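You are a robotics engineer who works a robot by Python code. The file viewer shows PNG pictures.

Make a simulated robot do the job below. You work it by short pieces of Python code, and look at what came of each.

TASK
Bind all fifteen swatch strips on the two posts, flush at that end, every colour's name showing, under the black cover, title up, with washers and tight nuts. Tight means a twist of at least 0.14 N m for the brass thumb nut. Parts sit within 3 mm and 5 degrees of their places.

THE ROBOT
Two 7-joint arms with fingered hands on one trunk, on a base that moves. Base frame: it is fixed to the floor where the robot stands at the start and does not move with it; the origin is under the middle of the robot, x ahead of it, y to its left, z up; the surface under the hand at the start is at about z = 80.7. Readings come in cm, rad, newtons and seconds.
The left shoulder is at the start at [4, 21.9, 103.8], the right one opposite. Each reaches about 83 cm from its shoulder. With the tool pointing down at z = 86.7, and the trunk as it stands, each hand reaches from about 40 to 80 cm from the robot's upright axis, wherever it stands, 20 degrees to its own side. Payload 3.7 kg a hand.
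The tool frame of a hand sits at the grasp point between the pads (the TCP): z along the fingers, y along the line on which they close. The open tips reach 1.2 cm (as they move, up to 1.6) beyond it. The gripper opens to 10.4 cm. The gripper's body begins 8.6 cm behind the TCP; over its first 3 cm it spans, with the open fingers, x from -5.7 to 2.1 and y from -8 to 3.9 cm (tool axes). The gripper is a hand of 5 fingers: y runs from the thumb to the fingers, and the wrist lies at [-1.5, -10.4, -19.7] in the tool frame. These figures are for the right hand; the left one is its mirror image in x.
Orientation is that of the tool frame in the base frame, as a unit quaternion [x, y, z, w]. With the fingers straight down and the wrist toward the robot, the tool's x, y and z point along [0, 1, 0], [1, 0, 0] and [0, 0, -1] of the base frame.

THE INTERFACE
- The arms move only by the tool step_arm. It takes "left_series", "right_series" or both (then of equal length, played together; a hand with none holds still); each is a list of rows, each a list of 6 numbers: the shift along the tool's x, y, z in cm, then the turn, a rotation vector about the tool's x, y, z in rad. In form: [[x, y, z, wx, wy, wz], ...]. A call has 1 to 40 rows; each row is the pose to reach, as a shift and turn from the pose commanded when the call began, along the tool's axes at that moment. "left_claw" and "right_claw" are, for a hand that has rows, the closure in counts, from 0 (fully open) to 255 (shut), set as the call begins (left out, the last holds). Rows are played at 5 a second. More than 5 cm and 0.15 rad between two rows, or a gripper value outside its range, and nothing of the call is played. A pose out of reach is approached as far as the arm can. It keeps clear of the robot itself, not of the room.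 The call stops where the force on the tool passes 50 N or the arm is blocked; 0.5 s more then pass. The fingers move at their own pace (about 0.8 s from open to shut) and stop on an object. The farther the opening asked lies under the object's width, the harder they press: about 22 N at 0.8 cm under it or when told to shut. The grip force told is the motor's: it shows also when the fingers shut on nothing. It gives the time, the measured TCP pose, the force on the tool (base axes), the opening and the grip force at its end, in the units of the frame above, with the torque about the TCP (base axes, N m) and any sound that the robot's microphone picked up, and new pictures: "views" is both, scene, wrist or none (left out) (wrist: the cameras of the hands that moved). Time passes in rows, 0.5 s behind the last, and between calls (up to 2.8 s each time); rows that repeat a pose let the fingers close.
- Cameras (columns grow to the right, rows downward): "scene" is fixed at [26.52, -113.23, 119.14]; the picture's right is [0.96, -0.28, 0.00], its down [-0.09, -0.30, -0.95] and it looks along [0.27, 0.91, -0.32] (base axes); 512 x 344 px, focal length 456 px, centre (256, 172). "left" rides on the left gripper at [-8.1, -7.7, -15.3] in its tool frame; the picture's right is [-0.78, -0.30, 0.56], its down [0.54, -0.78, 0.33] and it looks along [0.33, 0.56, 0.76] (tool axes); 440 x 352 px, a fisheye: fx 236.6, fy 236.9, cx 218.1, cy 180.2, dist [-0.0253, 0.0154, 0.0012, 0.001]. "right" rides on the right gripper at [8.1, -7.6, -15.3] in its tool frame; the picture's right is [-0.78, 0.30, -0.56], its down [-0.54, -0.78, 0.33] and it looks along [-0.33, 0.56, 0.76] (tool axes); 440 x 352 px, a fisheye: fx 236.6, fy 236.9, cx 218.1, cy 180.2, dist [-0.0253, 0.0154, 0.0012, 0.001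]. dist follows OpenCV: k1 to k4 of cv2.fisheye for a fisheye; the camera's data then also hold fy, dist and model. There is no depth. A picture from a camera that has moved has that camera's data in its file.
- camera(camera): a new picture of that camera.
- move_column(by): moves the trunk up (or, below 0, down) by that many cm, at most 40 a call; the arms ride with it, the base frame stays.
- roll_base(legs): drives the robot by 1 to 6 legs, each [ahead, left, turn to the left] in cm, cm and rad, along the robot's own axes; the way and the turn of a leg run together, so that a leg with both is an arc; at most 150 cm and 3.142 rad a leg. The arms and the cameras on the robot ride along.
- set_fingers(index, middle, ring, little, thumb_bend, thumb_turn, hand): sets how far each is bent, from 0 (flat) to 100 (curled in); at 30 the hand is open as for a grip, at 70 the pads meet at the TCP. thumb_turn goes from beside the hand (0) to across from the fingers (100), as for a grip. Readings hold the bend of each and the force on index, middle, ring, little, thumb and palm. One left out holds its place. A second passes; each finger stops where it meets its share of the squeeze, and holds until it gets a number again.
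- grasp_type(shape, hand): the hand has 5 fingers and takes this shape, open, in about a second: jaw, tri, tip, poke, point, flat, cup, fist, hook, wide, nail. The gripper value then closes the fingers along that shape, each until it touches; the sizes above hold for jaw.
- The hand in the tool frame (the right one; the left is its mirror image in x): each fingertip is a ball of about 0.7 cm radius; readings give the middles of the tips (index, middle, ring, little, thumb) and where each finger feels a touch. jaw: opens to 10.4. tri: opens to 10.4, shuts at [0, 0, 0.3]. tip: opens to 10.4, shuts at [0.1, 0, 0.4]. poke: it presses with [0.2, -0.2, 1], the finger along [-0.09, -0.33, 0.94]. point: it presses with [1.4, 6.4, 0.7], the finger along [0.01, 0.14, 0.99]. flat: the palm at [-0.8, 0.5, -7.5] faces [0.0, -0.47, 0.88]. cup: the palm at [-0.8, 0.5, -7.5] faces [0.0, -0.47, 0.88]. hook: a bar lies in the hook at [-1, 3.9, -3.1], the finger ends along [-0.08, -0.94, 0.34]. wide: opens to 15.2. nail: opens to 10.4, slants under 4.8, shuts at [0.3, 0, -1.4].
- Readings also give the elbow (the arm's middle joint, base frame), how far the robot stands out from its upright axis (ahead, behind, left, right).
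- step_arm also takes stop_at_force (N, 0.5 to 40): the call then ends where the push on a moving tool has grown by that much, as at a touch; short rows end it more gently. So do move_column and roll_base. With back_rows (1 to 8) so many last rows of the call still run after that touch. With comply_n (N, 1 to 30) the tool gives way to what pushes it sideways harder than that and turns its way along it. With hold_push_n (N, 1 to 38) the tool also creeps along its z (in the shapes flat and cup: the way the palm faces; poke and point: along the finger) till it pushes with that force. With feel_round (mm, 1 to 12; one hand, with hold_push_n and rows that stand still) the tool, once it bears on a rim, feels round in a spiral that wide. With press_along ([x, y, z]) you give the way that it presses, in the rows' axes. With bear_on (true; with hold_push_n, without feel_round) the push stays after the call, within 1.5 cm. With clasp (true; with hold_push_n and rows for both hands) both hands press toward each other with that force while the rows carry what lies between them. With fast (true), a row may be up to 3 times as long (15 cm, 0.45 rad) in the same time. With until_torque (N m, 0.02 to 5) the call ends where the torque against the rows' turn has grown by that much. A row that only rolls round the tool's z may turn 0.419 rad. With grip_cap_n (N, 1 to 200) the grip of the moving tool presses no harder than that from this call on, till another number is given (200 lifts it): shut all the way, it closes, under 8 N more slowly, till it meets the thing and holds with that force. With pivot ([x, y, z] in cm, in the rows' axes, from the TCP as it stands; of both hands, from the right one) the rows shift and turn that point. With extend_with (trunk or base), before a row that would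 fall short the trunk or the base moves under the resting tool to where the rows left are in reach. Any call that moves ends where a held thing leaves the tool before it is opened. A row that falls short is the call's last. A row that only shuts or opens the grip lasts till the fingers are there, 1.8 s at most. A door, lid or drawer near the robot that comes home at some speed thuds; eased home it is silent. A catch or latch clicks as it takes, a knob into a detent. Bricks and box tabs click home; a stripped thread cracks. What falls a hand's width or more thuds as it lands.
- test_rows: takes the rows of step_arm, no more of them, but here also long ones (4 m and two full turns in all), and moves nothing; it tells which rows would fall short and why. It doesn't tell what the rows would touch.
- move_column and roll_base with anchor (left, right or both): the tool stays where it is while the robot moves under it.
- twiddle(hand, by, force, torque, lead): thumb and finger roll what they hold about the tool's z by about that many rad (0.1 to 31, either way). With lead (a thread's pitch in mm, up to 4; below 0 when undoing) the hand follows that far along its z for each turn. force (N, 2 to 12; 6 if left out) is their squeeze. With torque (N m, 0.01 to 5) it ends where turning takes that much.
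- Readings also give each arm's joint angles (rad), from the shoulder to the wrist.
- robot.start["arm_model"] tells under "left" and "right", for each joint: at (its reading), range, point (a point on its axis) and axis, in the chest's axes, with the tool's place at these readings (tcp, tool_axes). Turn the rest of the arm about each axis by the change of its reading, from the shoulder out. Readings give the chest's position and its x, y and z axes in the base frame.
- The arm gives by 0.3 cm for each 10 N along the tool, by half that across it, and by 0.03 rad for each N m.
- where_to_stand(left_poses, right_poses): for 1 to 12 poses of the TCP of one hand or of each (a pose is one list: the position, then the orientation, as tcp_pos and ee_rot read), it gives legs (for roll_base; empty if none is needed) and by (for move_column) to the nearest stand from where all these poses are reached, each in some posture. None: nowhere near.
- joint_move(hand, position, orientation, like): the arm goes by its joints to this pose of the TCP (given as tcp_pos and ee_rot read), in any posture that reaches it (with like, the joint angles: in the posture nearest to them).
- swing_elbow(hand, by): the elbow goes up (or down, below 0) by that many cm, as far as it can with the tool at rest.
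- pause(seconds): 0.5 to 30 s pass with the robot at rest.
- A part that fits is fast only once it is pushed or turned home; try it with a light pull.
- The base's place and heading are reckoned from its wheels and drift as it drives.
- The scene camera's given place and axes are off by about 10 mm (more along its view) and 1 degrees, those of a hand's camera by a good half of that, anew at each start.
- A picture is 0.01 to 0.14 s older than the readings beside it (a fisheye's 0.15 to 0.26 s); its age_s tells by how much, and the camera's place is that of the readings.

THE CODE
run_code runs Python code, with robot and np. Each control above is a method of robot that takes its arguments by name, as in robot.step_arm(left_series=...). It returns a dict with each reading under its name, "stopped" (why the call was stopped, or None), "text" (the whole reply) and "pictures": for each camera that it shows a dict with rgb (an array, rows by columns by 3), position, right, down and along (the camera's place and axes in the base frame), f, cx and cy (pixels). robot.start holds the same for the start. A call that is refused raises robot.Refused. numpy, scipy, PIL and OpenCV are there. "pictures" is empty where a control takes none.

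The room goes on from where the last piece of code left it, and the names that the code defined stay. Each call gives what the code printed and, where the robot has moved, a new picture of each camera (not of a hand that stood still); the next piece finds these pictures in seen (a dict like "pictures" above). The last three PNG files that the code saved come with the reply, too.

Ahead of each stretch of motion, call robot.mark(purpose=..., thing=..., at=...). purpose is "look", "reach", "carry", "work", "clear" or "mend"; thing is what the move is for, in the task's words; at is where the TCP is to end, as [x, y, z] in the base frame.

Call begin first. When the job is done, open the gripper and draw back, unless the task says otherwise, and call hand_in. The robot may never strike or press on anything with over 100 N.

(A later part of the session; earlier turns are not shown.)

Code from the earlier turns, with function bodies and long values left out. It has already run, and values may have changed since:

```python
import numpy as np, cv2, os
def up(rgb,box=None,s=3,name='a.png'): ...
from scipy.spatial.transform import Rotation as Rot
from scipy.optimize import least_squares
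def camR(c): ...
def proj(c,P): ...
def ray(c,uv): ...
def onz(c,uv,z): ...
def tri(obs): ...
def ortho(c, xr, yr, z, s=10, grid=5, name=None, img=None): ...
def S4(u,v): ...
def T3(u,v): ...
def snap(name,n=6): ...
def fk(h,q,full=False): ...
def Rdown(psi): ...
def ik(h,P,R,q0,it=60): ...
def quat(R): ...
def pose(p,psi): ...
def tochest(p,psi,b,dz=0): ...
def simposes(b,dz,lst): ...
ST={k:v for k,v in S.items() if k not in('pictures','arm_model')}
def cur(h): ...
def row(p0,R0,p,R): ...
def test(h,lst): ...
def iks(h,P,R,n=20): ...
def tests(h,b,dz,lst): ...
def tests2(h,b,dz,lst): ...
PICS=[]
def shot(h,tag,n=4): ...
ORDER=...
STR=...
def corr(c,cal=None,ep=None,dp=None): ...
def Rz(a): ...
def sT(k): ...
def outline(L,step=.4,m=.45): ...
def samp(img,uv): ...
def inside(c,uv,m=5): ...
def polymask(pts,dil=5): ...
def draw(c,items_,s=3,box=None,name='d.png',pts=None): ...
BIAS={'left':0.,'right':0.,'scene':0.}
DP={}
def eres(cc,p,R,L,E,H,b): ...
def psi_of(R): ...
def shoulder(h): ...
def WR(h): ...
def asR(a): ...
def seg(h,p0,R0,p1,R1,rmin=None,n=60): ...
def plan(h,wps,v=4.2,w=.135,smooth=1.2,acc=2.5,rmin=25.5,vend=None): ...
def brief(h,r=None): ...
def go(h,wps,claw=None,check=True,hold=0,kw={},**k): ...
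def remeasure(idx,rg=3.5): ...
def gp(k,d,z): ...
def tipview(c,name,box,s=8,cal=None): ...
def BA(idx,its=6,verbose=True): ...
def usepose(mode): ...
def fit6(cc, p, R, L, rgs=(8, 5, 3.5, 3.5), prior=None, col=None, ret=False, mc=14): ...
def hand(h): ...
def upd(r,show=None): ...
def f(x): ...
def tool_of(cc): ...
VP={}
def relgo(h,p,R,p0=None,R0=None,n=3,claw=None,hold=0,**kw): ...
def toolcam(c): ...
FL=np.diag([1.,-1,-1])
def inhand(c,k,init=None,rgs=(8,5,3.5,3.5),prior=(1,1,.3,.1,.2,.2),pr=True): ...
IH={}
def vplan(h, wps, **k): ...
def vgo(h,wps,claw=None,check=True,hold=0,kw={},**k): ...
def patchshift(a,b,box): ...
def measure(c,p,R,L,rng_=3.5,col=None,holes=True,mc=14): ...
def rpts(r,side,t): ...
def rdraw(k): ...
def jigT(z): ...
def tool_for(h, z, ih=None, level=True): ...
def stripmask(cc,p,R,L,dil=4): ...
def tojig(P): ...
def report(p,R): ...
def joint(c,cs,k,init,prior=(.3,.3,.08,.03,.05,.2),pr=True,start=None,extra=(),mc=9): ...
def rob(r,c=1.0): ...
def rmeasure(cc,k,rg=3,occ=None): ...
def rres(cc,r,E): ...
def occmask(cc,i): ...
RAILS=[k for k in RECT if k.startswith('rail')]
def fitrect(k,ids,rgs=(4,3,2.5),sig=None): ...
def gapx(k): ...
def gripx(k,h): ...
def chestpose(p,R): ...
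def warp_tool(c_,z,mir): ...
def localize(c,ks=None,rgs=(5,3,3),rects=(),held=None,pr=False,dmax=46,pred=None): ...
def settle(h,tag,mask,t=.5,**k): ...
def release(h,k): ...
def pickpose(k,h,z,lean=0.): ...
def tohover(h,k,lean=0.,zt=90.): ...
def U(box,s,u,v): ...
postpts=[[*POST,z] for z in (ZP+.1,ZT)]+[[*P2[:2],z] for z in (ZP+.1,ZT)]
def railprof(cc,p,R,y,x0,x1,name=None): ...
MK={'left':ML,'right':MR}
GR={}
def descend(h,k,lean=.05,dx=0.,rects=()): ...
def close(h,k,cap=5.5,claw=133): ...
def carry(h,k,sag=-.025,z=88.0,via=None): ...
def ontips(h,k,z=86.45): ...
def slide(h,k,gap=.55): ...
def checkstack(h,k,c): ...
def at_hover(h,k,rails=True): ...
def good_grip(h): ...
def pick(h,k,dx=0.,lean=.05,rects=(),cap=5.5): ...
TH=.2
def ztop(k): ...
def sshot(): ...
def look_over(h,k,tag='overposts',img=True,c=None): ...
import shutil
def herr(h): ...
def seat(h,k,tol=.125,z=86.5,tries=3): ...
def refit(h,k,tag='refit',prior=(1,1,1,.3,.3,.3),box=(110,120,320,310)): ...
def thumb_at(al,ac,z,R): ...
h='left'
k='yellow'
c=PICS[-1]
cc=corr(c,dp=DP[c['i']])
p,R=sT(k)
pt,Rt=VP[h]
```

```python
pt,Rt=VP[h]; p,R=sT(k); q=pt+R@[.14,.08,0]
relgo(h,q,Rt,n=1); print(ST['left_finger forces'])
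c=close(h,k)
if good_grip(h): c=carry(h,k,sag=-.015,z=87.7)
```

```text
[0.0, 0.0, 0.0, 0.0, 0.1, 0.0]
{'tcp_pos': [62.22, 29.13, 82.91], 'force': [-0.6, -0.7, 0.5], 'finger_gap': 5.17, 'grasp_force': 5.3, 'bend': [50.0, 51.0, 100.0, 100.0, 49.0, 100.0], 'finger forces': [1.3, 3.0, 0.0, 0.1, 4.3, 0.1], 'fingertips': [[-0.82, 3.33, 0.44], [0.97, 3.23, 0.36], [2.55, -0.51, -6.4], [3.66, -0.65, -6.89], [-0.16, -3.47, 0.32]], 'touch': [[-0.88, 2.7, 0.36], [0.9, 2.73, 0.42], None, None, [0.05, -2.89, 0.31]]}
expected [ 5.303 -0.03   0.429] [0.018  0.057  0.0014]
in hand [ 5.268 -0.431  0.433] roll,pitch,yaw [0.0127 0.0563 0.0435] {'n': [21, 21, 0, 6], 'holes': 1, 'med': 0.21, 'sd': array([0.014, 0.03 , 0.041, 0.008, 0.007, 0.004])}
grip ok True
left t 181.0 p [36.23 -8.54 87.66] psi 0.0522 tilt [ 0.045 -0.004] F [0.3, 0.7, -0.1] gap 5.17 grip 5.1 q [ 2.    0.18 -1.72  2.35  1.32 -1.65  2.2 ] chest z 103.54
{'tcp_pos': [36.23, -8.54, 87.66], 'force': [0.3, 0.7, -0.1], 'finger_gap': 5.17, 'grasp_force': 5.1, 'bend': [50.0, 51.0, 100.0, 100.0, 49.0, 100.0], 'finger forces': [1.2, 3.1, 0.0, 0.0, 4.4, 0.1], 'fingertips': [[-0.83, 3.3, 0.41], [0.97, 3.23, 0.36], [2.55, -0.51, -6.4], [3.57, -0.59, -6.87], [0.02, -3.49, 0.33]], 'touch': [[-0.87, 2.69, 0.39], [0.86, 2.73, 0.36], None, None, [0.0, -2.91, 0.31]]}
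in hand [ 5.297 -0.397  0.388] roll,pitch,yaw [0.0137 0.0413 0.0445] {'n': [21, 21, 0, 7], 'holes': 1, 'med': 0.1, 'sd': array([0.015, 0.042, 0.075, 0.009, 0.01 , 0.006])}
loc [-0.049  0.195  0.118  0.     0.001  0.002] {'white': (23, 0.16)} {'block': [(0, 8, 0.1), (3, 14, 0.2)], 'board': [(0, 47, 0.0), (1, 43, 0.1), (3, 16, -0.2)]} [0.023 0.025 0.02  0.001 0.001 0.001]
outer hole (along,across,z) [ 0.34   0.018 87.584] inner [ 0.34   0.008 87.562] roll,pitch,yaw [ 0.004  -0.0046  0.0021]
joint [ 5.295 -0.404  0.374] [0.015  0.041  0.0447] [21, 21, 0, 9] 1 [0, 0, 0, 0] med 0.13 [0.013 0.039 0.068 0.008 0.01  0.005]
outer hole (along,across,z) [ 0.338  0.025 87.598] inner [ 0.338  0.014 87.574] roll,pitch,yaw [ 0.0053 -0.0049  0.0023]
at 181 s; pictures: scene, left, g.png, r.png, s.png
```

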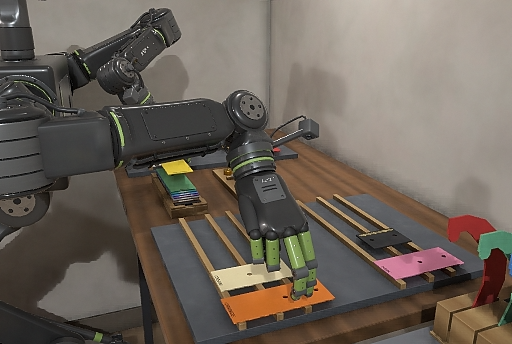

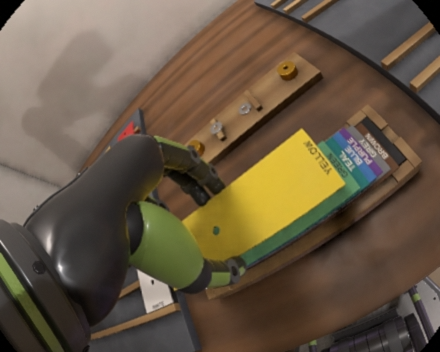

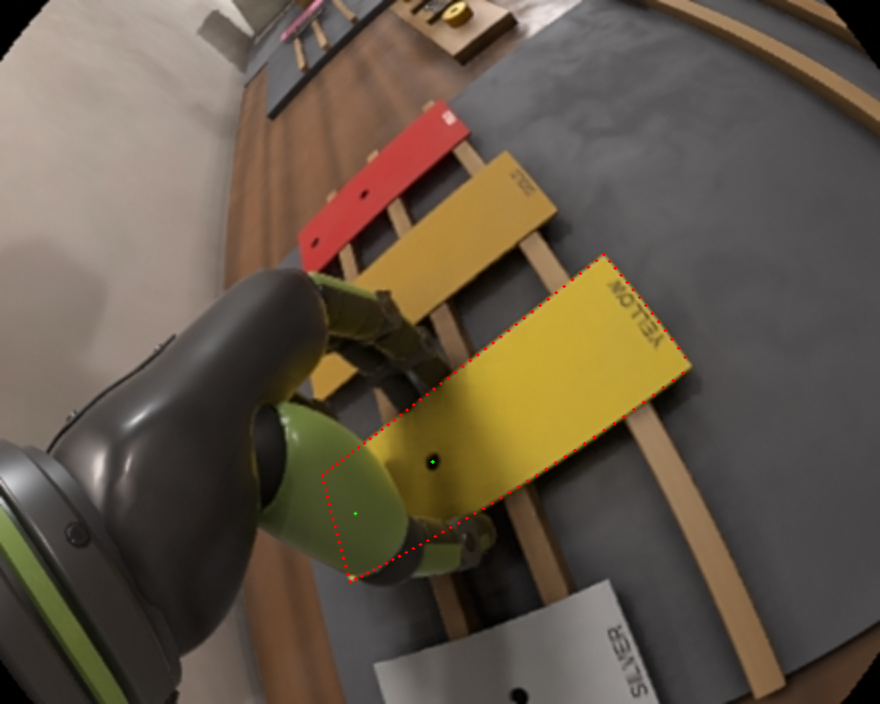

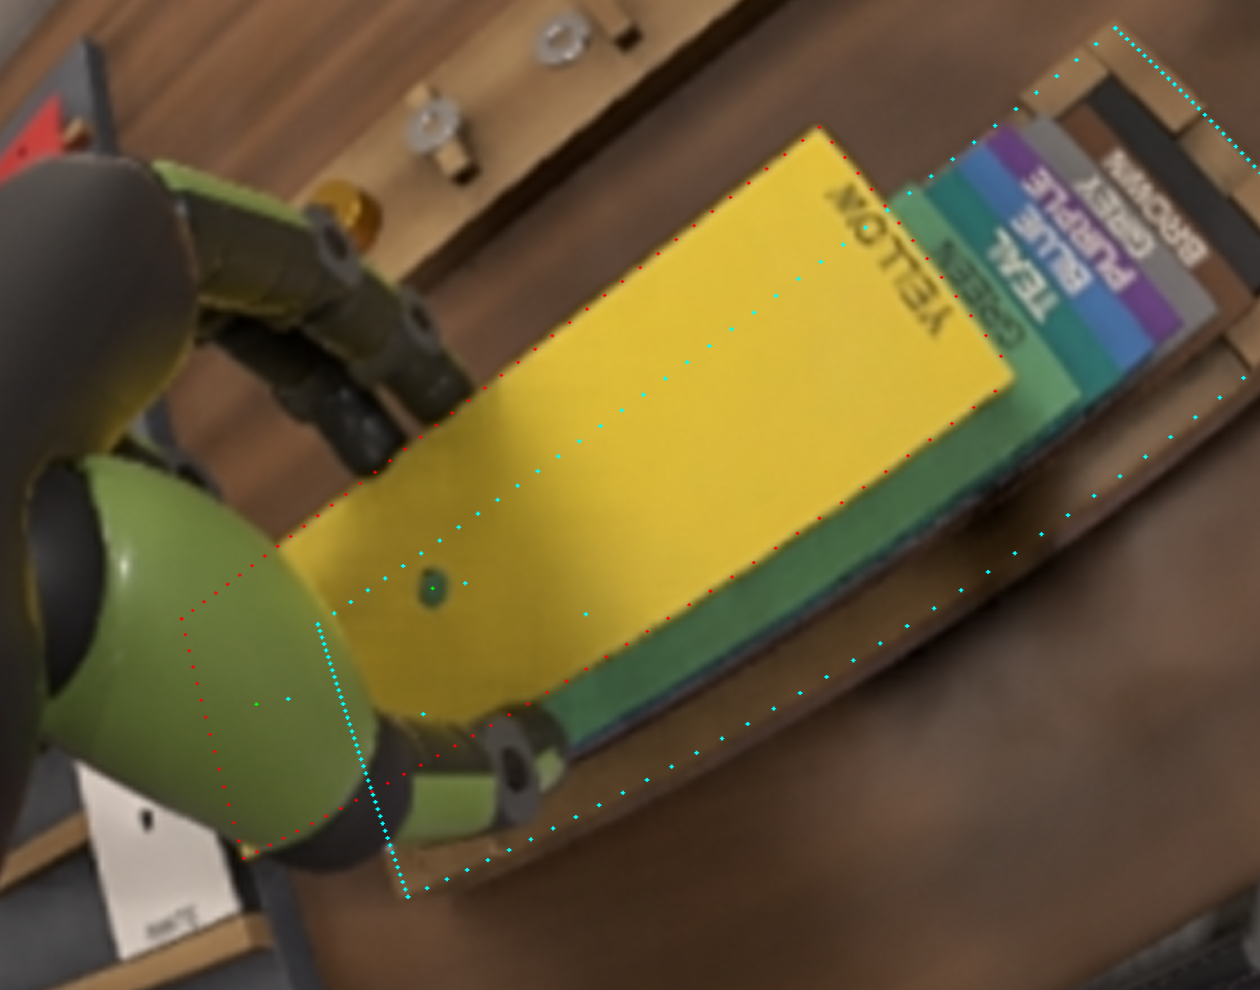

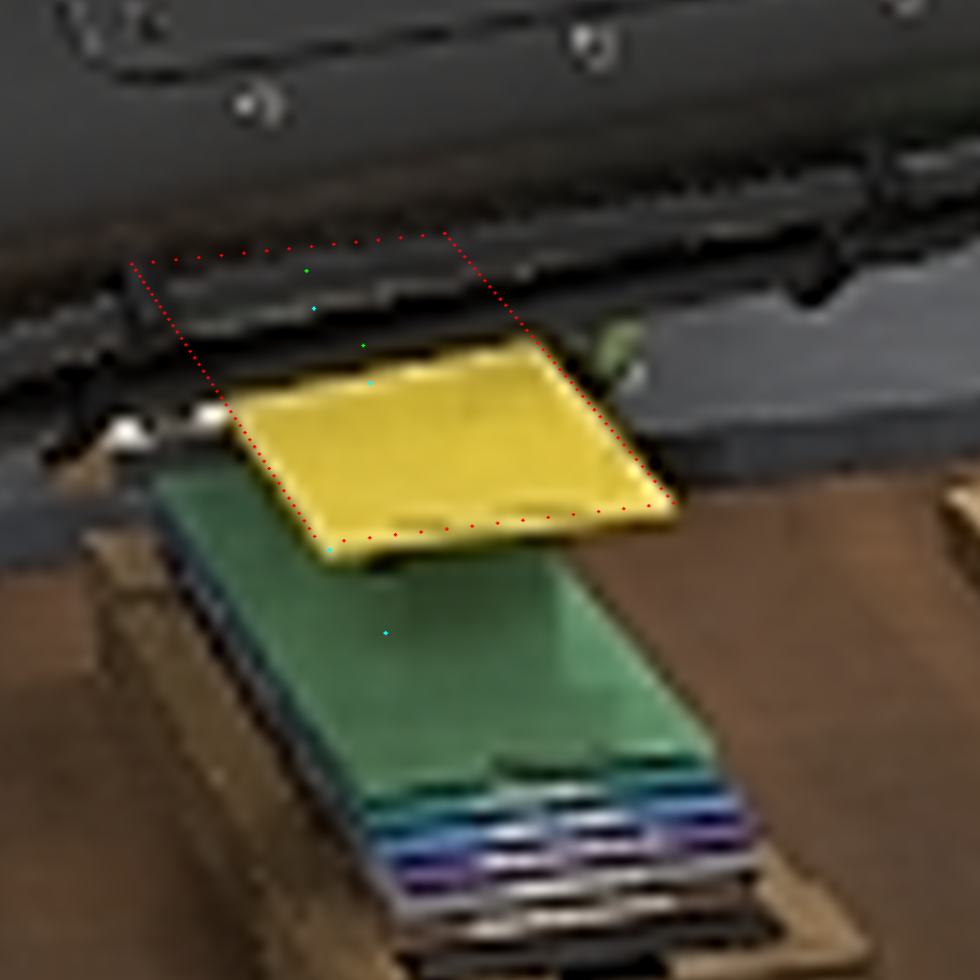

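```python
def joint(c,cs,k,init,prior=(.3,.3,.08,.03,.05,.2),pr=True,start=None,extra=(),mc=9):
    h=c['h']; pt,Rt=tool_of(corr(c,dp=DP[c['i']])); tc=toolcam(c); L=STR[k][3]; p,R=start or IH[h]
    cs=dict(cs); cs['h']='scene'; sc=corr(cs)
    I=np.array([[x,y,0] for x in np.linspace(1.5-L+1.6,1.5-L+4,4) for y in(-1.5,0,1.5)]); col=np.median(samp(sc['rgb'],proj(sc,pt+(p+I@R.T)@Rt.T)),0)
    for rg in(5,4,3,3):
        E,H=measure(tc,p,R,L,rg,mc=mc); E2,H2=measure(sc,pt+Rt@p,Rt@R,L,min(rg,3.5),holes=False,mc=mc,col=col)
        if len(E2): E2=E2[~((E2[:,0]==0)&(E2[:,1]>-p[0]))]      # the thumb hides that part of the near edge
        b2=BIAS['scene']+np.where(E2[:,0]==3,.35,np.where(E2[:,0]==0,.15,0)) if len(E2) else 0
        def f(x):
            p2=p+x[:3];R2=R@Rot.from_rotvec(x[3:]).as_matrix(); g0=init[0]-init[1][:,0]*init[0][0]; g=p2-R2[:,0]*init[0][0]
            return np.concatenate([eres(tc,p2,R2,L,E,H,BIAS[h]),.7*eres(sc,pt+Rt@p2,Rt@R2,L,E2,H2,b2) if len(E2) else [],np.r_[g-g0,Rot.from_matrix(init[1].T@R2).as_rotvec()]/prior])
        o=least_squares(f,np.zeros(6),loss='cauchy',f_scale=1.2 if rg<4 else 3,x_scale=[1,1,1,.05,.05,.05]); p=p+o.x[:3];R=R@Rot.from_rotvec(o.x[3:]).as_matrix()
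    if pr: print('joint',np.round(p,3),np.round(Rot.from_matrix(FL@R).as_rotvec(),4),[int((E[:,0]==j).sum()) for j in range(4)],len(H),[int((E2[:,0]==j).sum()) for j in range(4)],'med',np.round(np.median(np.abs(o.fun)),2),np.round(np.sqrt(np.diag(np.linalg.inv(o.jac.T@o.jac))),3))
    return p,R
c=look_over(h,k,c=c,img=False)
def seat(h,k,tol=.11,z=86.55,tries=3):
    for it in range(tries):
        e,zl,zh=herr(h)
        if e<tol and zh<87.7: break
        tp,tR=tool_for(h,87.38)
        if it==0: vgo(h,[(tp,tR)],v=.5,w=.025,smooth=.08,acc=1.5,hold=1,check=False)
        else: relgo(h,tp,tR,n=2,hold=1)
        c=look_over(h,k,'align',img=False)
    e,zl,zh=herr(h)
    if e>=tol: print('NOT ALIGNED',e); return look_over(h,k,c=c)
    tp,tR=tool_for(h,z); zm=tool_for(h,87.25)[0][2]
    vgo(h,[((tp[0],tp[1],min(zm,VP[h][0][2])),tR),(tp,tR)],v=.4,w=.02,smooth=.08,acc=1.5,hold=1,check=False); hand(h)
    return look_over(h,k,'ontips')
c=seat(h,k)
```

```text
in hand [ 5.297 -0.396  0.389] roll,pitch,yaw [0.0138 0.0414 0.0444] {'n': [21, 21, 0, 7], 'holes': 1, 'med': 0.1, 'sd': array([0.015, 0.042, 0.075, 0.009, 0.01 , 0.006])}
loc [-0.04   0.188  0.118  0.001  0.002  0.002] {'white': (23, 0.14)} {'block': [(0, 8, 0.0), (3, 14, 0.2)], 'board': [(0, 47, 0.1), (1, 43, 0.0), (3, 16, -0.2)]} [0.023 0.025 0.02  0.001 0.001 0.001]
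outer hole (along,across,z) [ 0.332  0.01  87.586] inner [ 0.332 -0.001 87.562] roll,pitch,yaw [ 0.0046 -0.005   0.0023]
joint [ 5.294 -0.41   0.366] [0.0155 0.0395 0.0456] [21, 21, 0, 9] 1 [14, 13, 0, 9] med 0.19 [0.012 0.033 0.056 0.006 0.006 0.004]
outer hole (along,across,z) [ 0.328  0.024 87.61 ] inner [ 0.328  0.007 87.576] roll,pitch,yaw [ 0.0062 -0.007   0.0036]
left t 182.2 p [36.44 -8.89 87.47] psi 0.0534 tilt [ 0.044 -0.014] F [0.6, 0.2, -0.1] gap 5.07 grip 4.9 q [ 2.    0.17 -1.72  2.35  1.32 -1.65  2.21] chest z 103.54
in hand [ 5.301 -0.402  0.398] roll,pitch,yaw [0.0094 0.0407 0.0445] {'n': [21, 21, 0, 7], 'holes': 1, 'med': 0.13, 'sd': array([0.014, 0.042, 0.074, 0.009, 0.01 , 0.005])}
loc [-0.061  0.088 -0.031 -0.002  0.004 -0.001] {'white': (23, 0.22)} {'block': [(0, 5, -0.1), (3, 14, 0.2)], 'board': [(0, 45, 0.1), (1, 42, 0.0), (3, 16, -0.2)]} [0.024 0.024 0.02  0.001 0.001 0.001]
outer hole (along,across,z) [ 0.033 -0.006 87.362] inner [ 0.033 -0.013 87.35 ] roll,pitch,yaw [-0.0066 -0.0024  0.0013]
joint [ 5.312 -0.374  0.446] [0.0266 0.0591 0.0353] [21, 21, 0, 9] 1 [16, 16, 0, 10] med 0.29 [0.013 0.035 0.071 0.007 0.006 0.004]
outer hole (along,across,z) [ 0.044 -0.036 87.315] inner [ 0.045  0.    87.39 ] roll,pitch,yaw [ 0.0111  0.0155 -0.0076]
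left t 183.5 p [36.46 -9.02 86.88] psi 0.0573 tilt [ 0.059 -0.022] F [-0.2, 0.1, 0.2] gap 5.14 grip 5.3 q [ 1.99  0.14 -1.74  2.35  1.3  -1.66  2.23] chest z 103.54
{'tcp_pos': [36.46, -9.02, 86.88], 'force': [-0.2, 0.1, 0.2], 'finger_gap': 5.14, 'grasp_force': 5.3, 'bend': [50.0, 51.0, 100.0, 100.0, 50.0, 100.0], 'finger forces': [1.5, 2.7, 0.1, 0.0, 4.2, 0.1], 'fingertips': [[-0.83, 3.3, 0.41], [0.88, 3.19, 0.34], [2.55, -0.51, -6.4], [3.6, -0.61, -6.87], [0.0, -3.54, 0.32]], 'touch': [[-0.88, 2.75, 0.42], [0.81, 2.74, 0.38], None, None, [-0.04, -2.91, 0.35]]}
in hand [ 5.305 -0.396  0.36 ] roll,pitch,yaw [0.0209 0.0441 0.0432] {'n': [21, 21, 0, 6], 'holes': 1, 'med': 0.16, 'sd': array([0.015, 0.043, 0.075, 0.009, 0.01 , 0.006])}
loc [-0.003  0.111  0.193  0.001  0.001  0.002] {'white': (23, 0.16)} {'block': [(0, 3, 0.4), (3, 14, 0.0)], 'board': [(0, 46, 0.0), (1, 42, 0.1), (3, 16, -0.0)]} [0.026 0.024 0.02  0.001 0.001 0.001]
outer hole (along,across,z) [-0.026  0.034 86.783] inner [-0.026 -0.002 86.715] roll,pitch,yaw [-0.0056 -0.0142  0.0074]
joint [ 5.294 -0.433  0.301] [0.0118 0.0301 0.0503] [21, 21, 0, 7] 1 [23, 18, 0, 11] med 0.32 [0.015 0.036 0.067 0.006 0.006 0.004]
outer hole (along,across,z) [-0.039  0.072 86.84 ] inner [-0.037  0.002 86.707] roll,pitch,yaw [-0.0152 -0.0279  0.0144]
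at 184 s; pictures: scene, left, r.png, s.png
```

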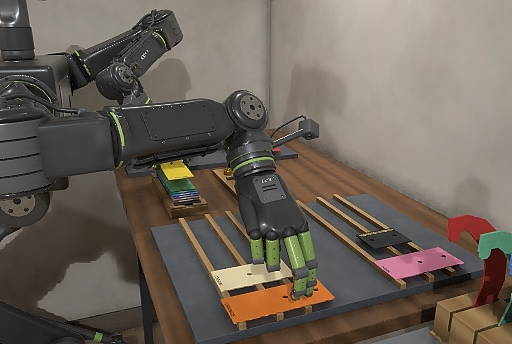

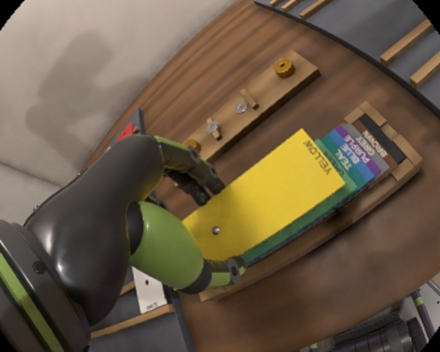

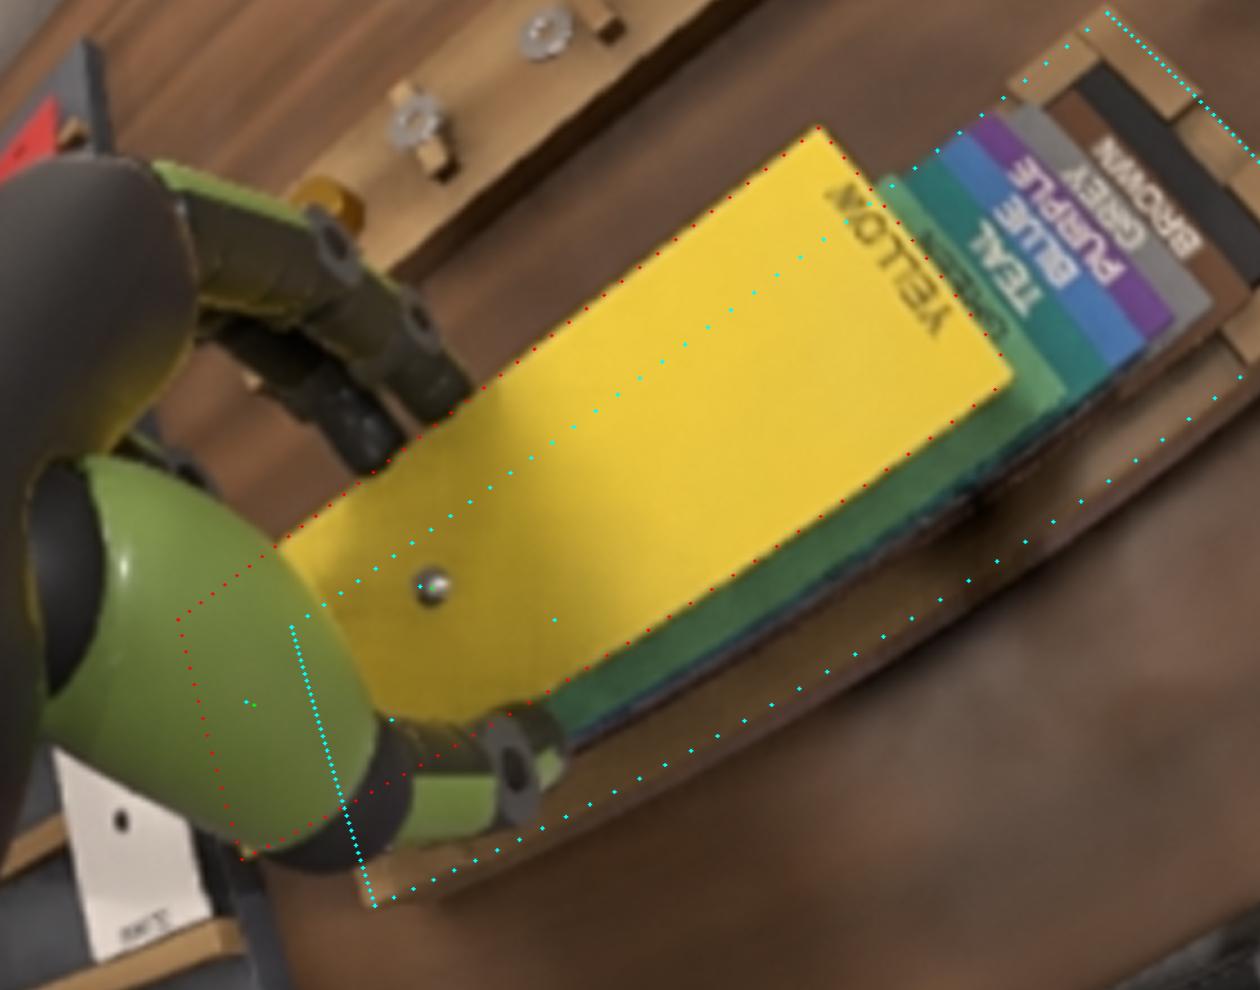

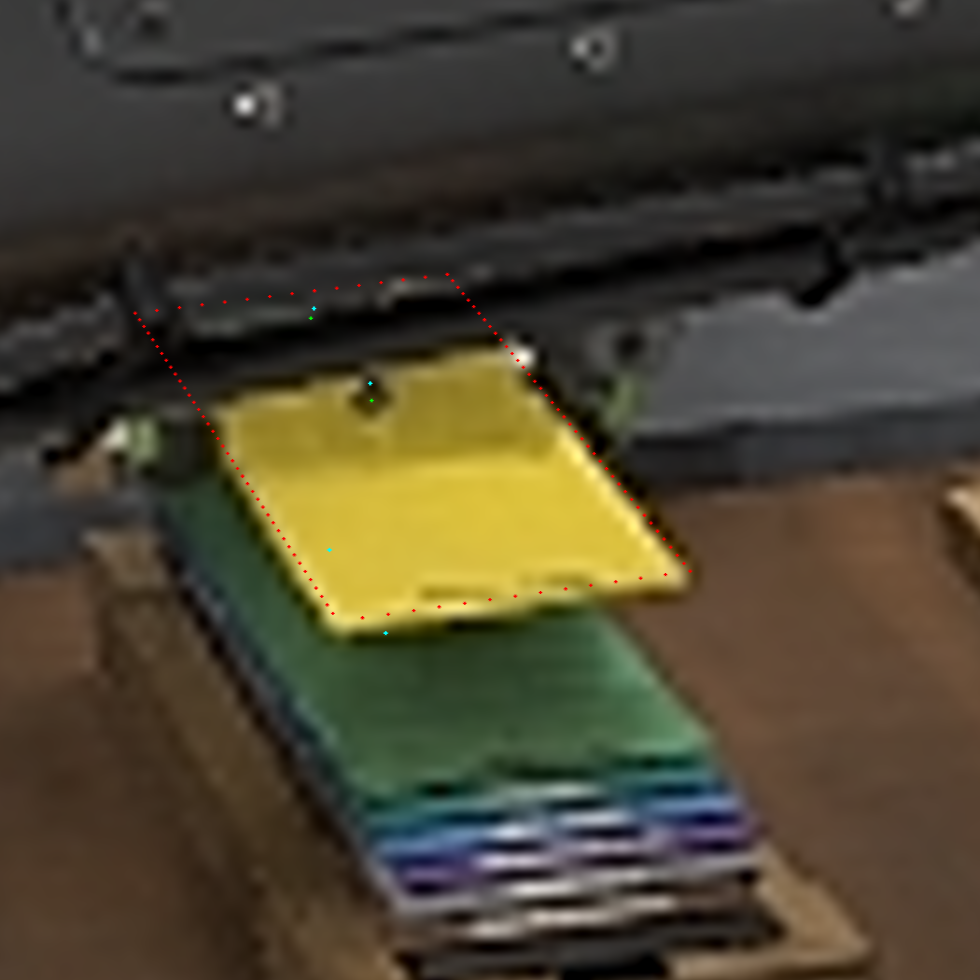

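```python
IH[h]=inhand(c,k,prior=(1,1,.3,.05,.1,.2))
slide(h,k); c=release(h,k); checkstack(h,k,c)
```

```text
in hand [ 5.303 -0.403  0.348] roll,pitch,yaw [0.0201 0.0424 0.0441] {'n': [21, 21, 0, 6], 'holes': 1, 'med': 0.17, 'sd': array([0.015, 0.043, 0.075, 0.009, 0.01 , 0.006])}
left t 185.3 p [36.48 -9.02 84.42] psi 0.0490 tilt [ 0.044 -0.02 ] F [0.3, -0.9, 2.9] gap 4.79 grip 0.4 q [ 1.94  0.14 -1.8   2.36  1.21 -1.64  2.27] chest z 103.54
{'tcp_pos': [36.48, -9.02, 84.42], 'force': [0.3, -0.9, 2.9], 'finger_gap': 4.79, 'grasp_force': 0.4, 'bend': [51.0, 53.0, 99.0, 100.0, 51.0, 100.0], 'finger forces': [0.3, 2.6, 0.1, 0.1, 0.7, 0.0], 'fingertips': [[-0.82, 3.25, 0.35], [0.95, 2.86, 0.35], [2.46, -0.64, -6.06], [3.62, -0.6, -6.71], [-0.06, -3.27, 0.27]], 'touch': [[-0.89, 2.72, 0.44], [0.82, 2.72, 0.76], None, None, [0.02, -3.03, 0.37]]}
outer hole (along,across,z) [ 0.04   0.165 84.008] inner [ 0.041  0.257 84.054] roll,pitch,yaw [ 0.0021  0.0096 -0.0191]
expected z 83.93 {'n': [21, 21, 0, 10], 'holes': 1, 'med': 0.18, 'sd': array([0.04 , 0.015, 0.07 , 0.007, 0.009, 0.005])}
at 187 s; pictures: scene, left, s.png, r.png
```

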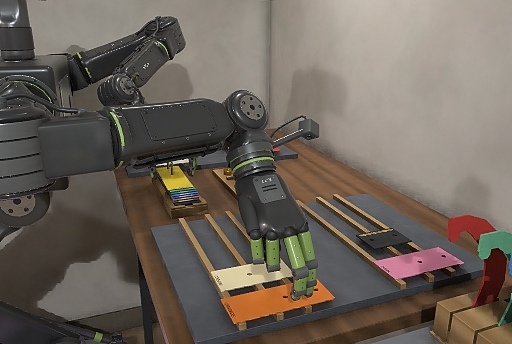

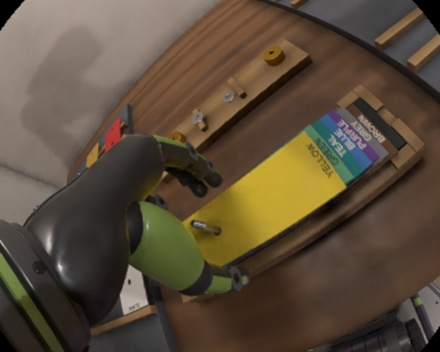

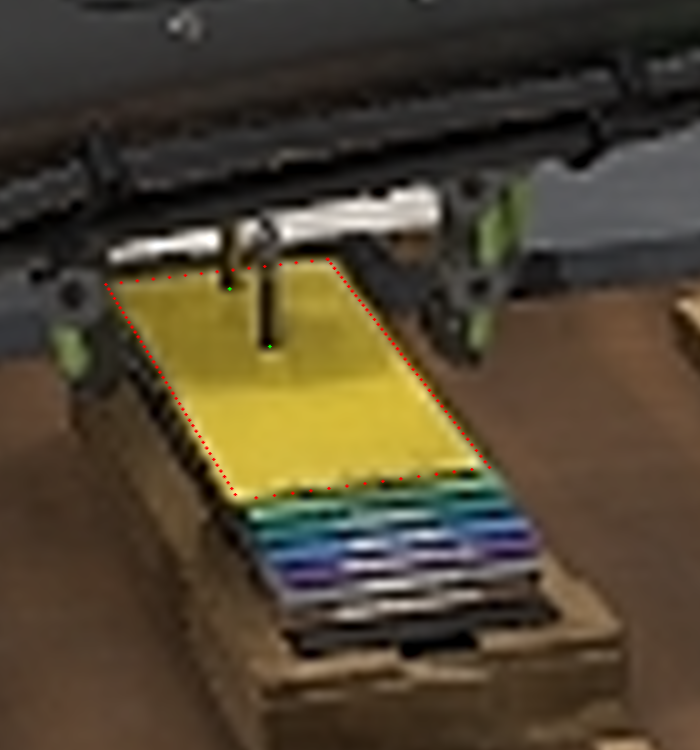

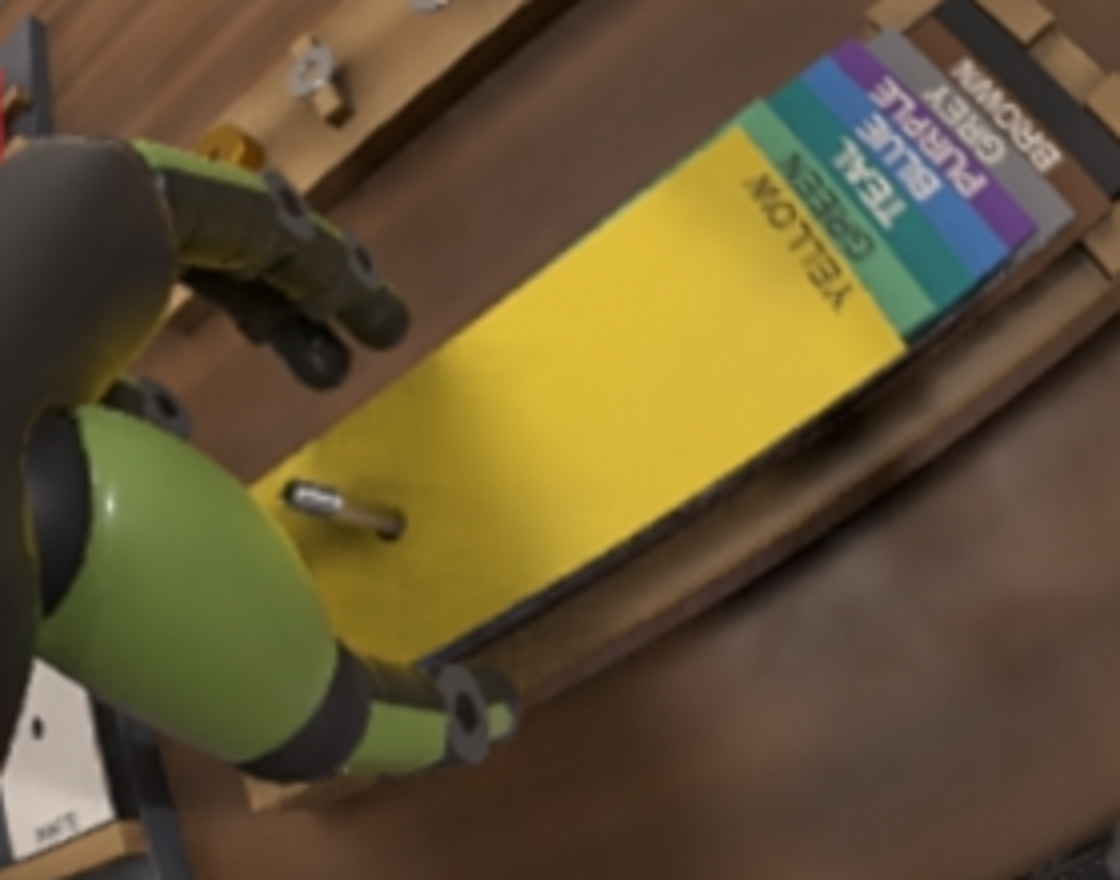

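```python
def slide(h,k,gap=.72):
    pt,Rt=VP[h]; dz=(pt+Rt@IH[h][0]-Rt@IH[h][1][:,0]*IH[h][0][0])[2]-(ztop(k)+gap+.1)
    tp,tR=tool_for(h,86); tp[2]=pt[2]-dz
    vgo(h,[((tp[0],tp[1],pt[2]-.3),tR),(tp,tR)],v=.7,w=.02,smooth=.08,acc=1.5,check=False,kw=dict(stop_at_force=2.5)); hand(h)
tohover('left','gold',lean=.055)
c,cc=at_hover('left','gold')
cs=sshot(); draw(corr(cs),[(*jigT(ztop('yellow')+TH),STR['yellow'][3])],s=14,box=(145,150,215,215),name='s.png',pts=postpts)
```

```text
left t 190.4 p [63.09 19.76 86.15] psi -1.4793 tilt [-0.014 -0.055] F [0.4, 0.0, -1.3] gap 7.07 grip 0.0 q [ 1.59  0.77 -1.55  0.94  2.19 -1.4  -1.37] chest z 103.84
loc [-0.034 -0.073  0.115  0.     0.002 -0.002] {'gold': (63, 0.33), 'red': (45, 0.19), 'white': (39, 0.28)} {} [0.024 0.014 0.032 0.002 0.001 0.001]
gold moved [-0.121  0.011  0.001] 0.0029 {'n': [22, 33, 0, 7], 'holes': 1, 'med': 0.27, 'sd': array([0.016, 0.019, 0.005, 0.001, 0.001, 0.002])}
model rails [-12.37  -7.24  -3.19] gap edges -6.74 -3.69 com -6.21
seen (array([-7.54, -3.8 , -3.36]), array([-7.82, -6.58, -2.4 ]))
at 190 s; pictures: scene, left, h.png, s.png
```

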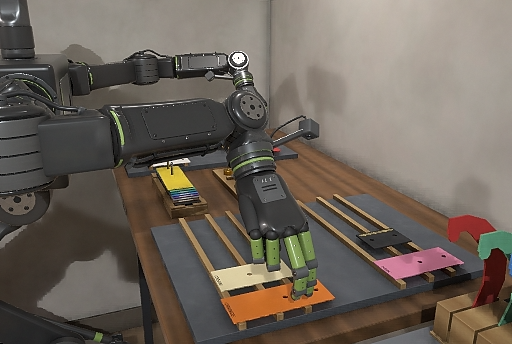

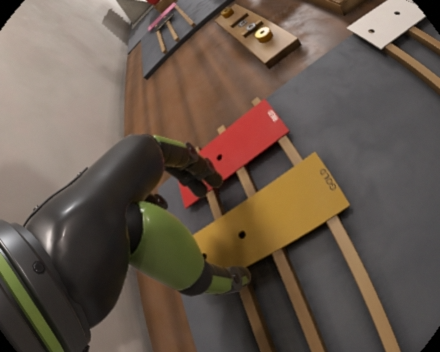

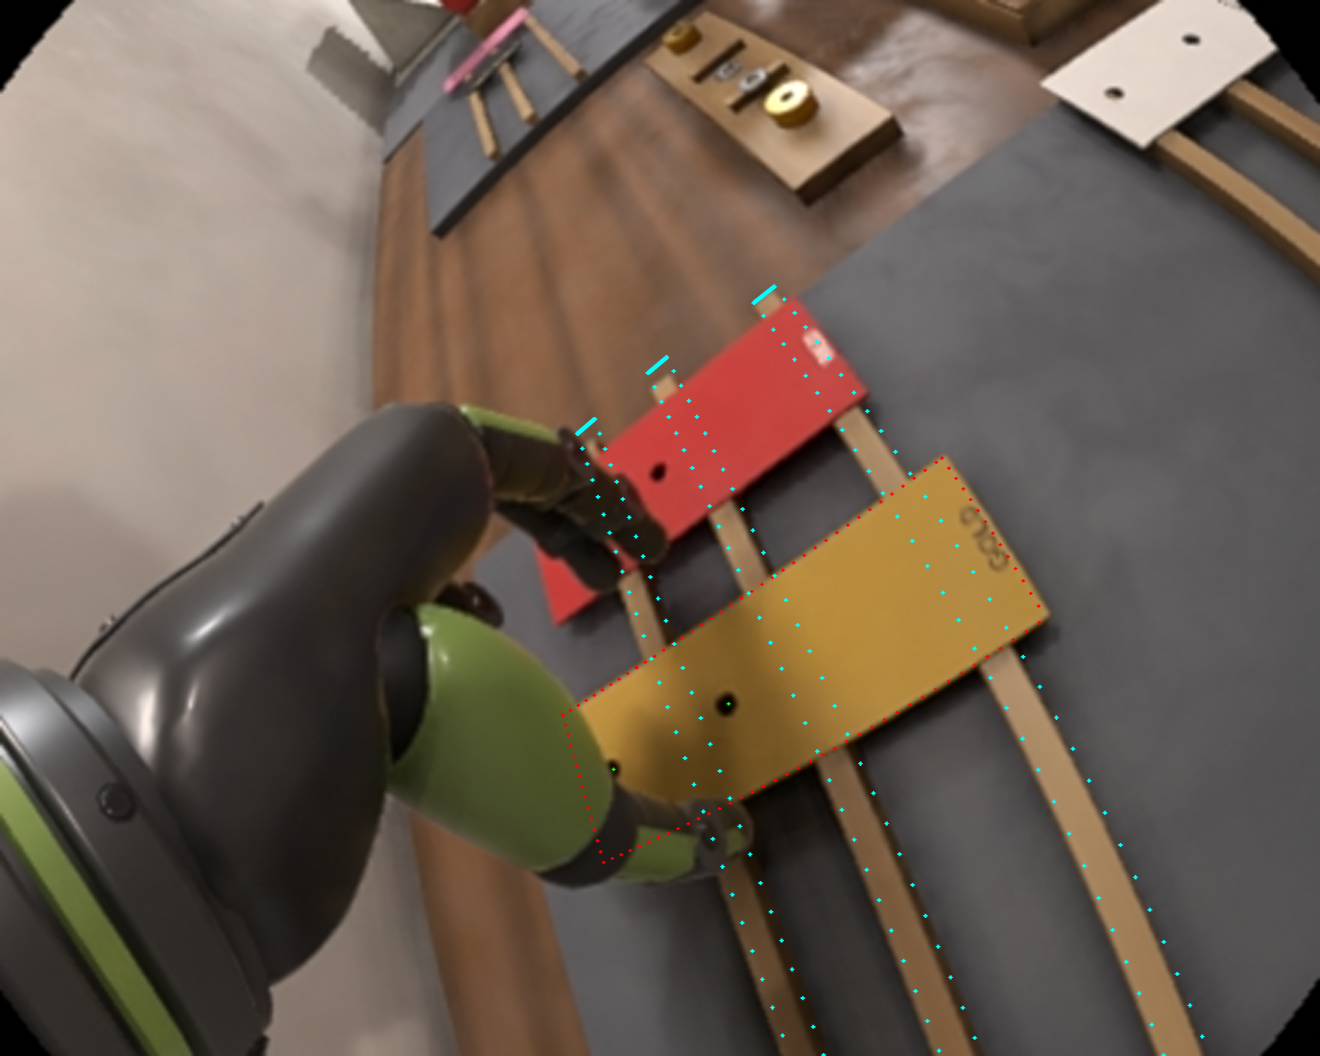

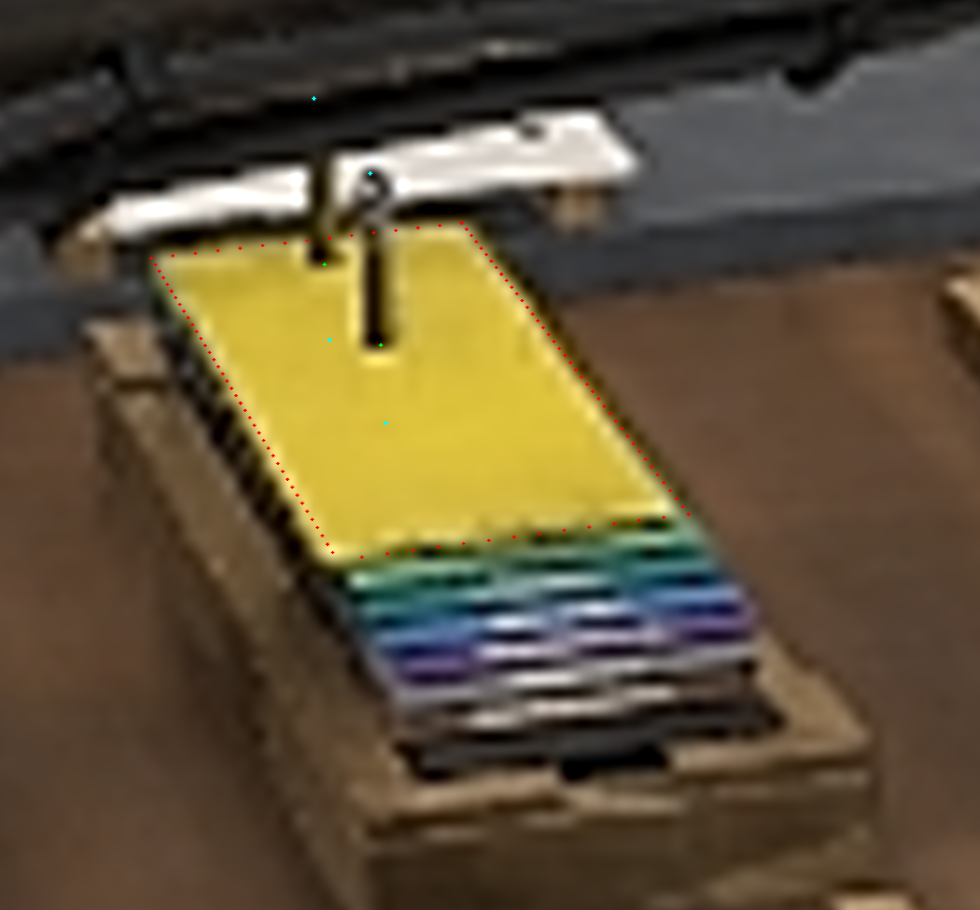

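```python
h='left';k='gold'
STR[k][3]=15.6; p,R=sT(k); p1,R1,info=fit6(cc,p,R,15.6,rgs=(5,3.5,3.5),prior=[1,1,.005,.001,.001,.2]); print(np.round(p1-p,3),info)
STR[k][:3]=[p1[0],p1[1],np.arctan2(R1[1,0],R1[0,0])]
print(gapx(k),railprof(cc,*sT(k),-3.5,-8.5,-2),railprof(cc,*sT(k),-4.5,-8.5,-2),railprof(cc,*sT(k),5,-8.5,-2))
if pick(h,k,dx=.14,lean=.055): c=carry(h,k,sag=-.015,z=87.6)
```

```text
[0.067 0.024 0.001] {'n': [22, 34, 0, 7], 'holes': 1, 'med': 0.23, 'sd': array([0.015, 0.018, 0.005, 0.001, 0.001, 0.002])}
[-12.444758508501412, -7.313996712541264, -3.265110042773792] (array([-7.62, -3.88, -3.44]), array([-7.9 , -6.64, -2.48])) (array([-7.62, -3.46]), array([-7.92, -6.64, -3.92, -2.46])) (array([-7.62, -3.88, -3.46]), array([-8.4 , -7.9 , -6.64, -4.4 , -2.44]))
left t 192.4 p [63.01 19.99 82.59] psi -1.4792 tilt [-0.012 -0.055] F [-0.4, -0.8, -0.3] gap 7.07 grip 0.1 q [ 1.53  0.78 -1.53  0.94  2.18 -1.36 -1.41] chest z 103.84
loc [-0.055  0.051  0.085  0.002  0.001 -0.002] {'gold': (43, 0.26), 'red': (44, 0.11), 'white': (18, 0.39)} {} [0.011 0.015 0.026 0.002 0.001 0.001]
at [62.937 20.048 82.734] err [ 0.108  0.119 -0.026] tilt err [-0.    -0.001  0.002] fingers [0.0, 0.1, 0.0, 0.0, 0.0, 0.0]
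{'tcp_pos': [63.01, 20.01, 82.6], 'force': [-0.4, -0.4, 0.0], 'finger_gap': 5.12, 'grasp_force': 5.1, 'bend': [51.0, 50.0, 99.0, 100.0, 50.0, 100.0], 'finger forces': [2.1, 1.1, 0.1, 0.0, 3.3, 0.1], 'fingertips': [[-0.8, 3.18, 0.42], [0.83, 3.29, 0.48], [2.48, -0.58, -6.08], [3.62, -0.71, -6.71], [0.03, -3.36, 0.38]], 'touch': [[-0.84, 2.82, 0.09], [0.89, 2.75, 0.18], None, None, [0.0, -2.83, 0.09]]}
expected [4.938 0.096 0.378] [0.0153 0.0543 0.0017]
in hand [4.973 0.026 0.159] roll,pitch,yaw [ 0.0155  0.0515 -0.0215] {'n': [18, 20, 0, 7], 'holes': 1, 'med': 0.2, 'sd': array([0.013, 0.037, 0.064, 0.008, 0.008, 0.005])}
grip ok False
at 195 s; pictures: scene, left, g.png
```

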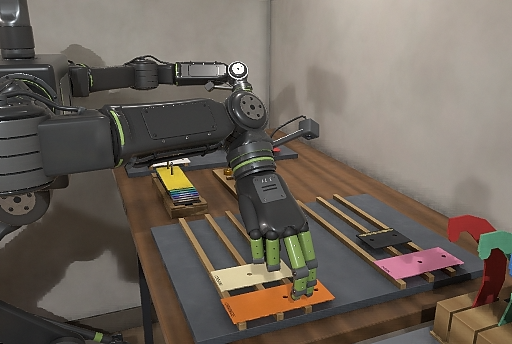

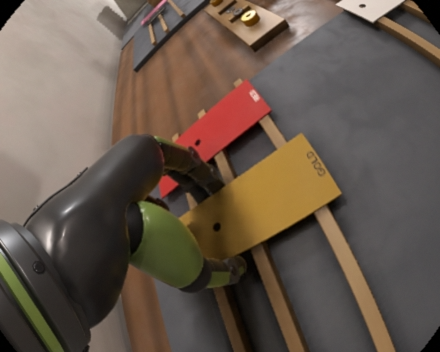

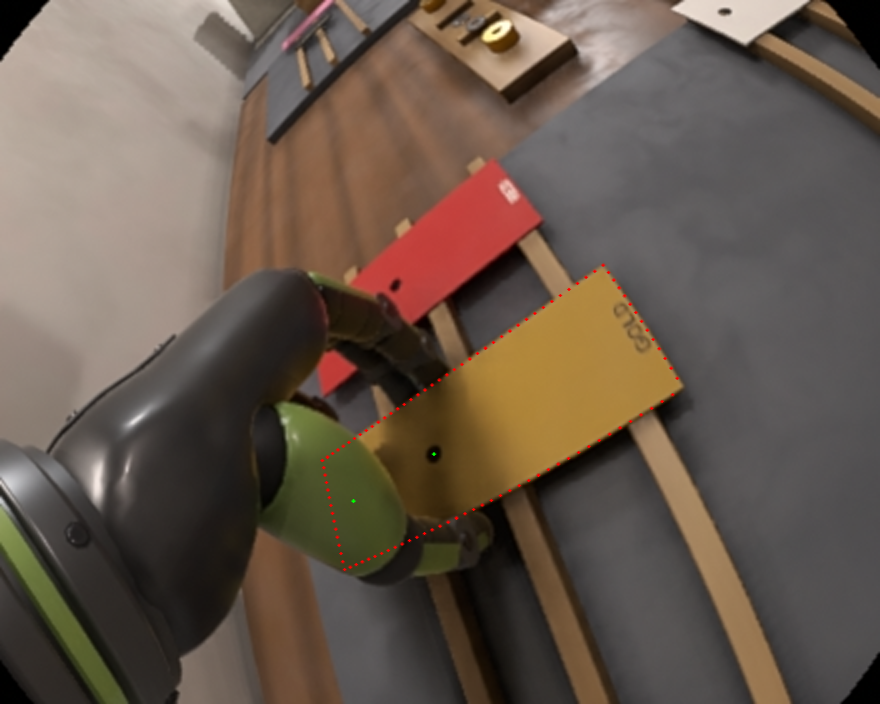

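```python
robot.mark(purpose='mend',thing='gold swatch strip',at=[float(x) for x in VP[h][0]+[0,0,.22]])
pt,Rt=VP[h]; rw=row(pt,Rt,pt+[-.05,-.08,.24],Rt)
upd(robot.step_arm(left_series=[[0.]*6,[0.]*6,[float(x) for x in rw]],left_claw=105)); hand(h)
VP[h]=(pt+[-.05,-.08,0.02],Rt)
c=shot(h,'regrip gold'); c['mask']=MK[h]['pre']|MK[h]['grip']
print(inhand(c,k,init=IH[h],prior=(1,1,1,.01,.01,.2))[0])
cc,_=localize(c,pred=cur(h),pr=True); print(tool_of(cc)[0],cur(h)[0])
```

```text
{'tcp_pos': [62.95, 19.87, 82.94], 'force': [0.0, 0.7, -0.9], 'finger_gap': 6.1, 'grasp_force': 0.0, 'bend': [46.0, 46.0, 95.0, 96.0, 47.0, 99.0], 'finger forces': [0.2, 0.0, 0.1, 0.0, 0.1, 0.1], 'fingertips': [[-0.89, 3.81, 0.43], [0.9, 3.81, 0.4], [2.51, -0.7, -5.46], [3.66, -0.82, -6.21], [-0.05, -3.87, 0.3]]}
in hand [4.928 0.009 0.391] roll,pitch,yaw [ 0.0094  0.0556 -0.0136] {'n': [18, 16, 0, 7], 'holes': 1, 'med': 0.13, 'sd': array([0.012, 0.036, 0.065, 0.009, 0.009, 0.004])}
[4.92826459 0.00886391 0.39134831]
loc [-0.039  0.024 -0.096  0.     0.002 -0.   ] {'red': (44, 0.18), 'white': (18, 0.32)} {} [0.023 0.038 0.04  0.002 0.001 0.001]
[62.92118802 20.01809781 82.76890671] [62.95 19.87 82.94]
at 196 s; pictures: scene, left
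```

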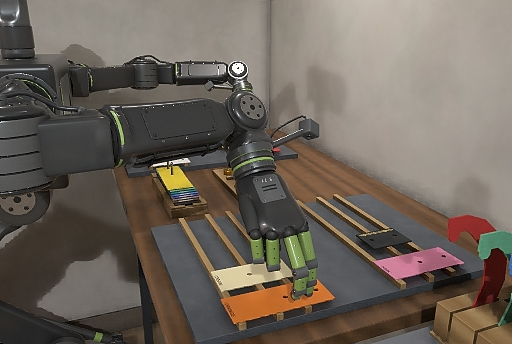

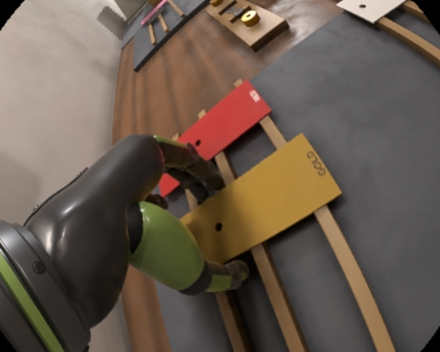

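```python
for c_ in PICS[-3:]:
    cc_,_=localize(c_,ks=['red','white'],pred=None); print(c_['tag'],np.round(tool_of(cc_)[0],2),c_['tcp'])
VP[h]=tool_of(cc); GR[h]=(VP[h][0].copy(),GR[h][1])
c=close(h,k); good_grip(h)
```

```text
down gold [62.92 20.07 82.73] [63.01 19.99 82.59]
grip gold [62.91 20.04 82.71] [63.01 20.01 82.6 ]
regrip gold [62.91 20.03 82.79] [62.95 19.87 82.94]
{'tcp_pos': [62.95, 19.88, 82.93], 'force': [-0.3, -0.6, -1.2], 'finger_gap': 5.17, 'grasp_force': 5.2, 'bend': [50.0, 50.0, 100.0, 100.0, 50.0, 100.0], 'finger forces': [2.3, 2.8, 0.1, 0.0, 5.2, 0.0], 'fingertips': [[-0.89, 3.29, 0.28], [0.73, 3.28, 0.46], [2.42, -0.61, -6.34], [3.68, -0.65, -7.03], [0.0, -3.43, 0.36]], 'touch': [[-0.82, 2.73, 0.4], [0.84, 2.83, 0.36], None, None, [0.06, -2.76, 0.29]]}
expected [4.954 0.07  0.416] [0.0152 0.0547 0.0011]
in hand [4.954 0.008 0.461] roll,pitch,yaw [ 0.0097  0.0476 -0.015 ] {'n': [17, 20, 0, 7], 'holes': 1, 'med': 0.2, 'sd': array([0.013, 0.036, 0.064, 0.009, 0.009, 0.005])}
grip ok True
at 198 s; pictures: scene, left, g.png
```

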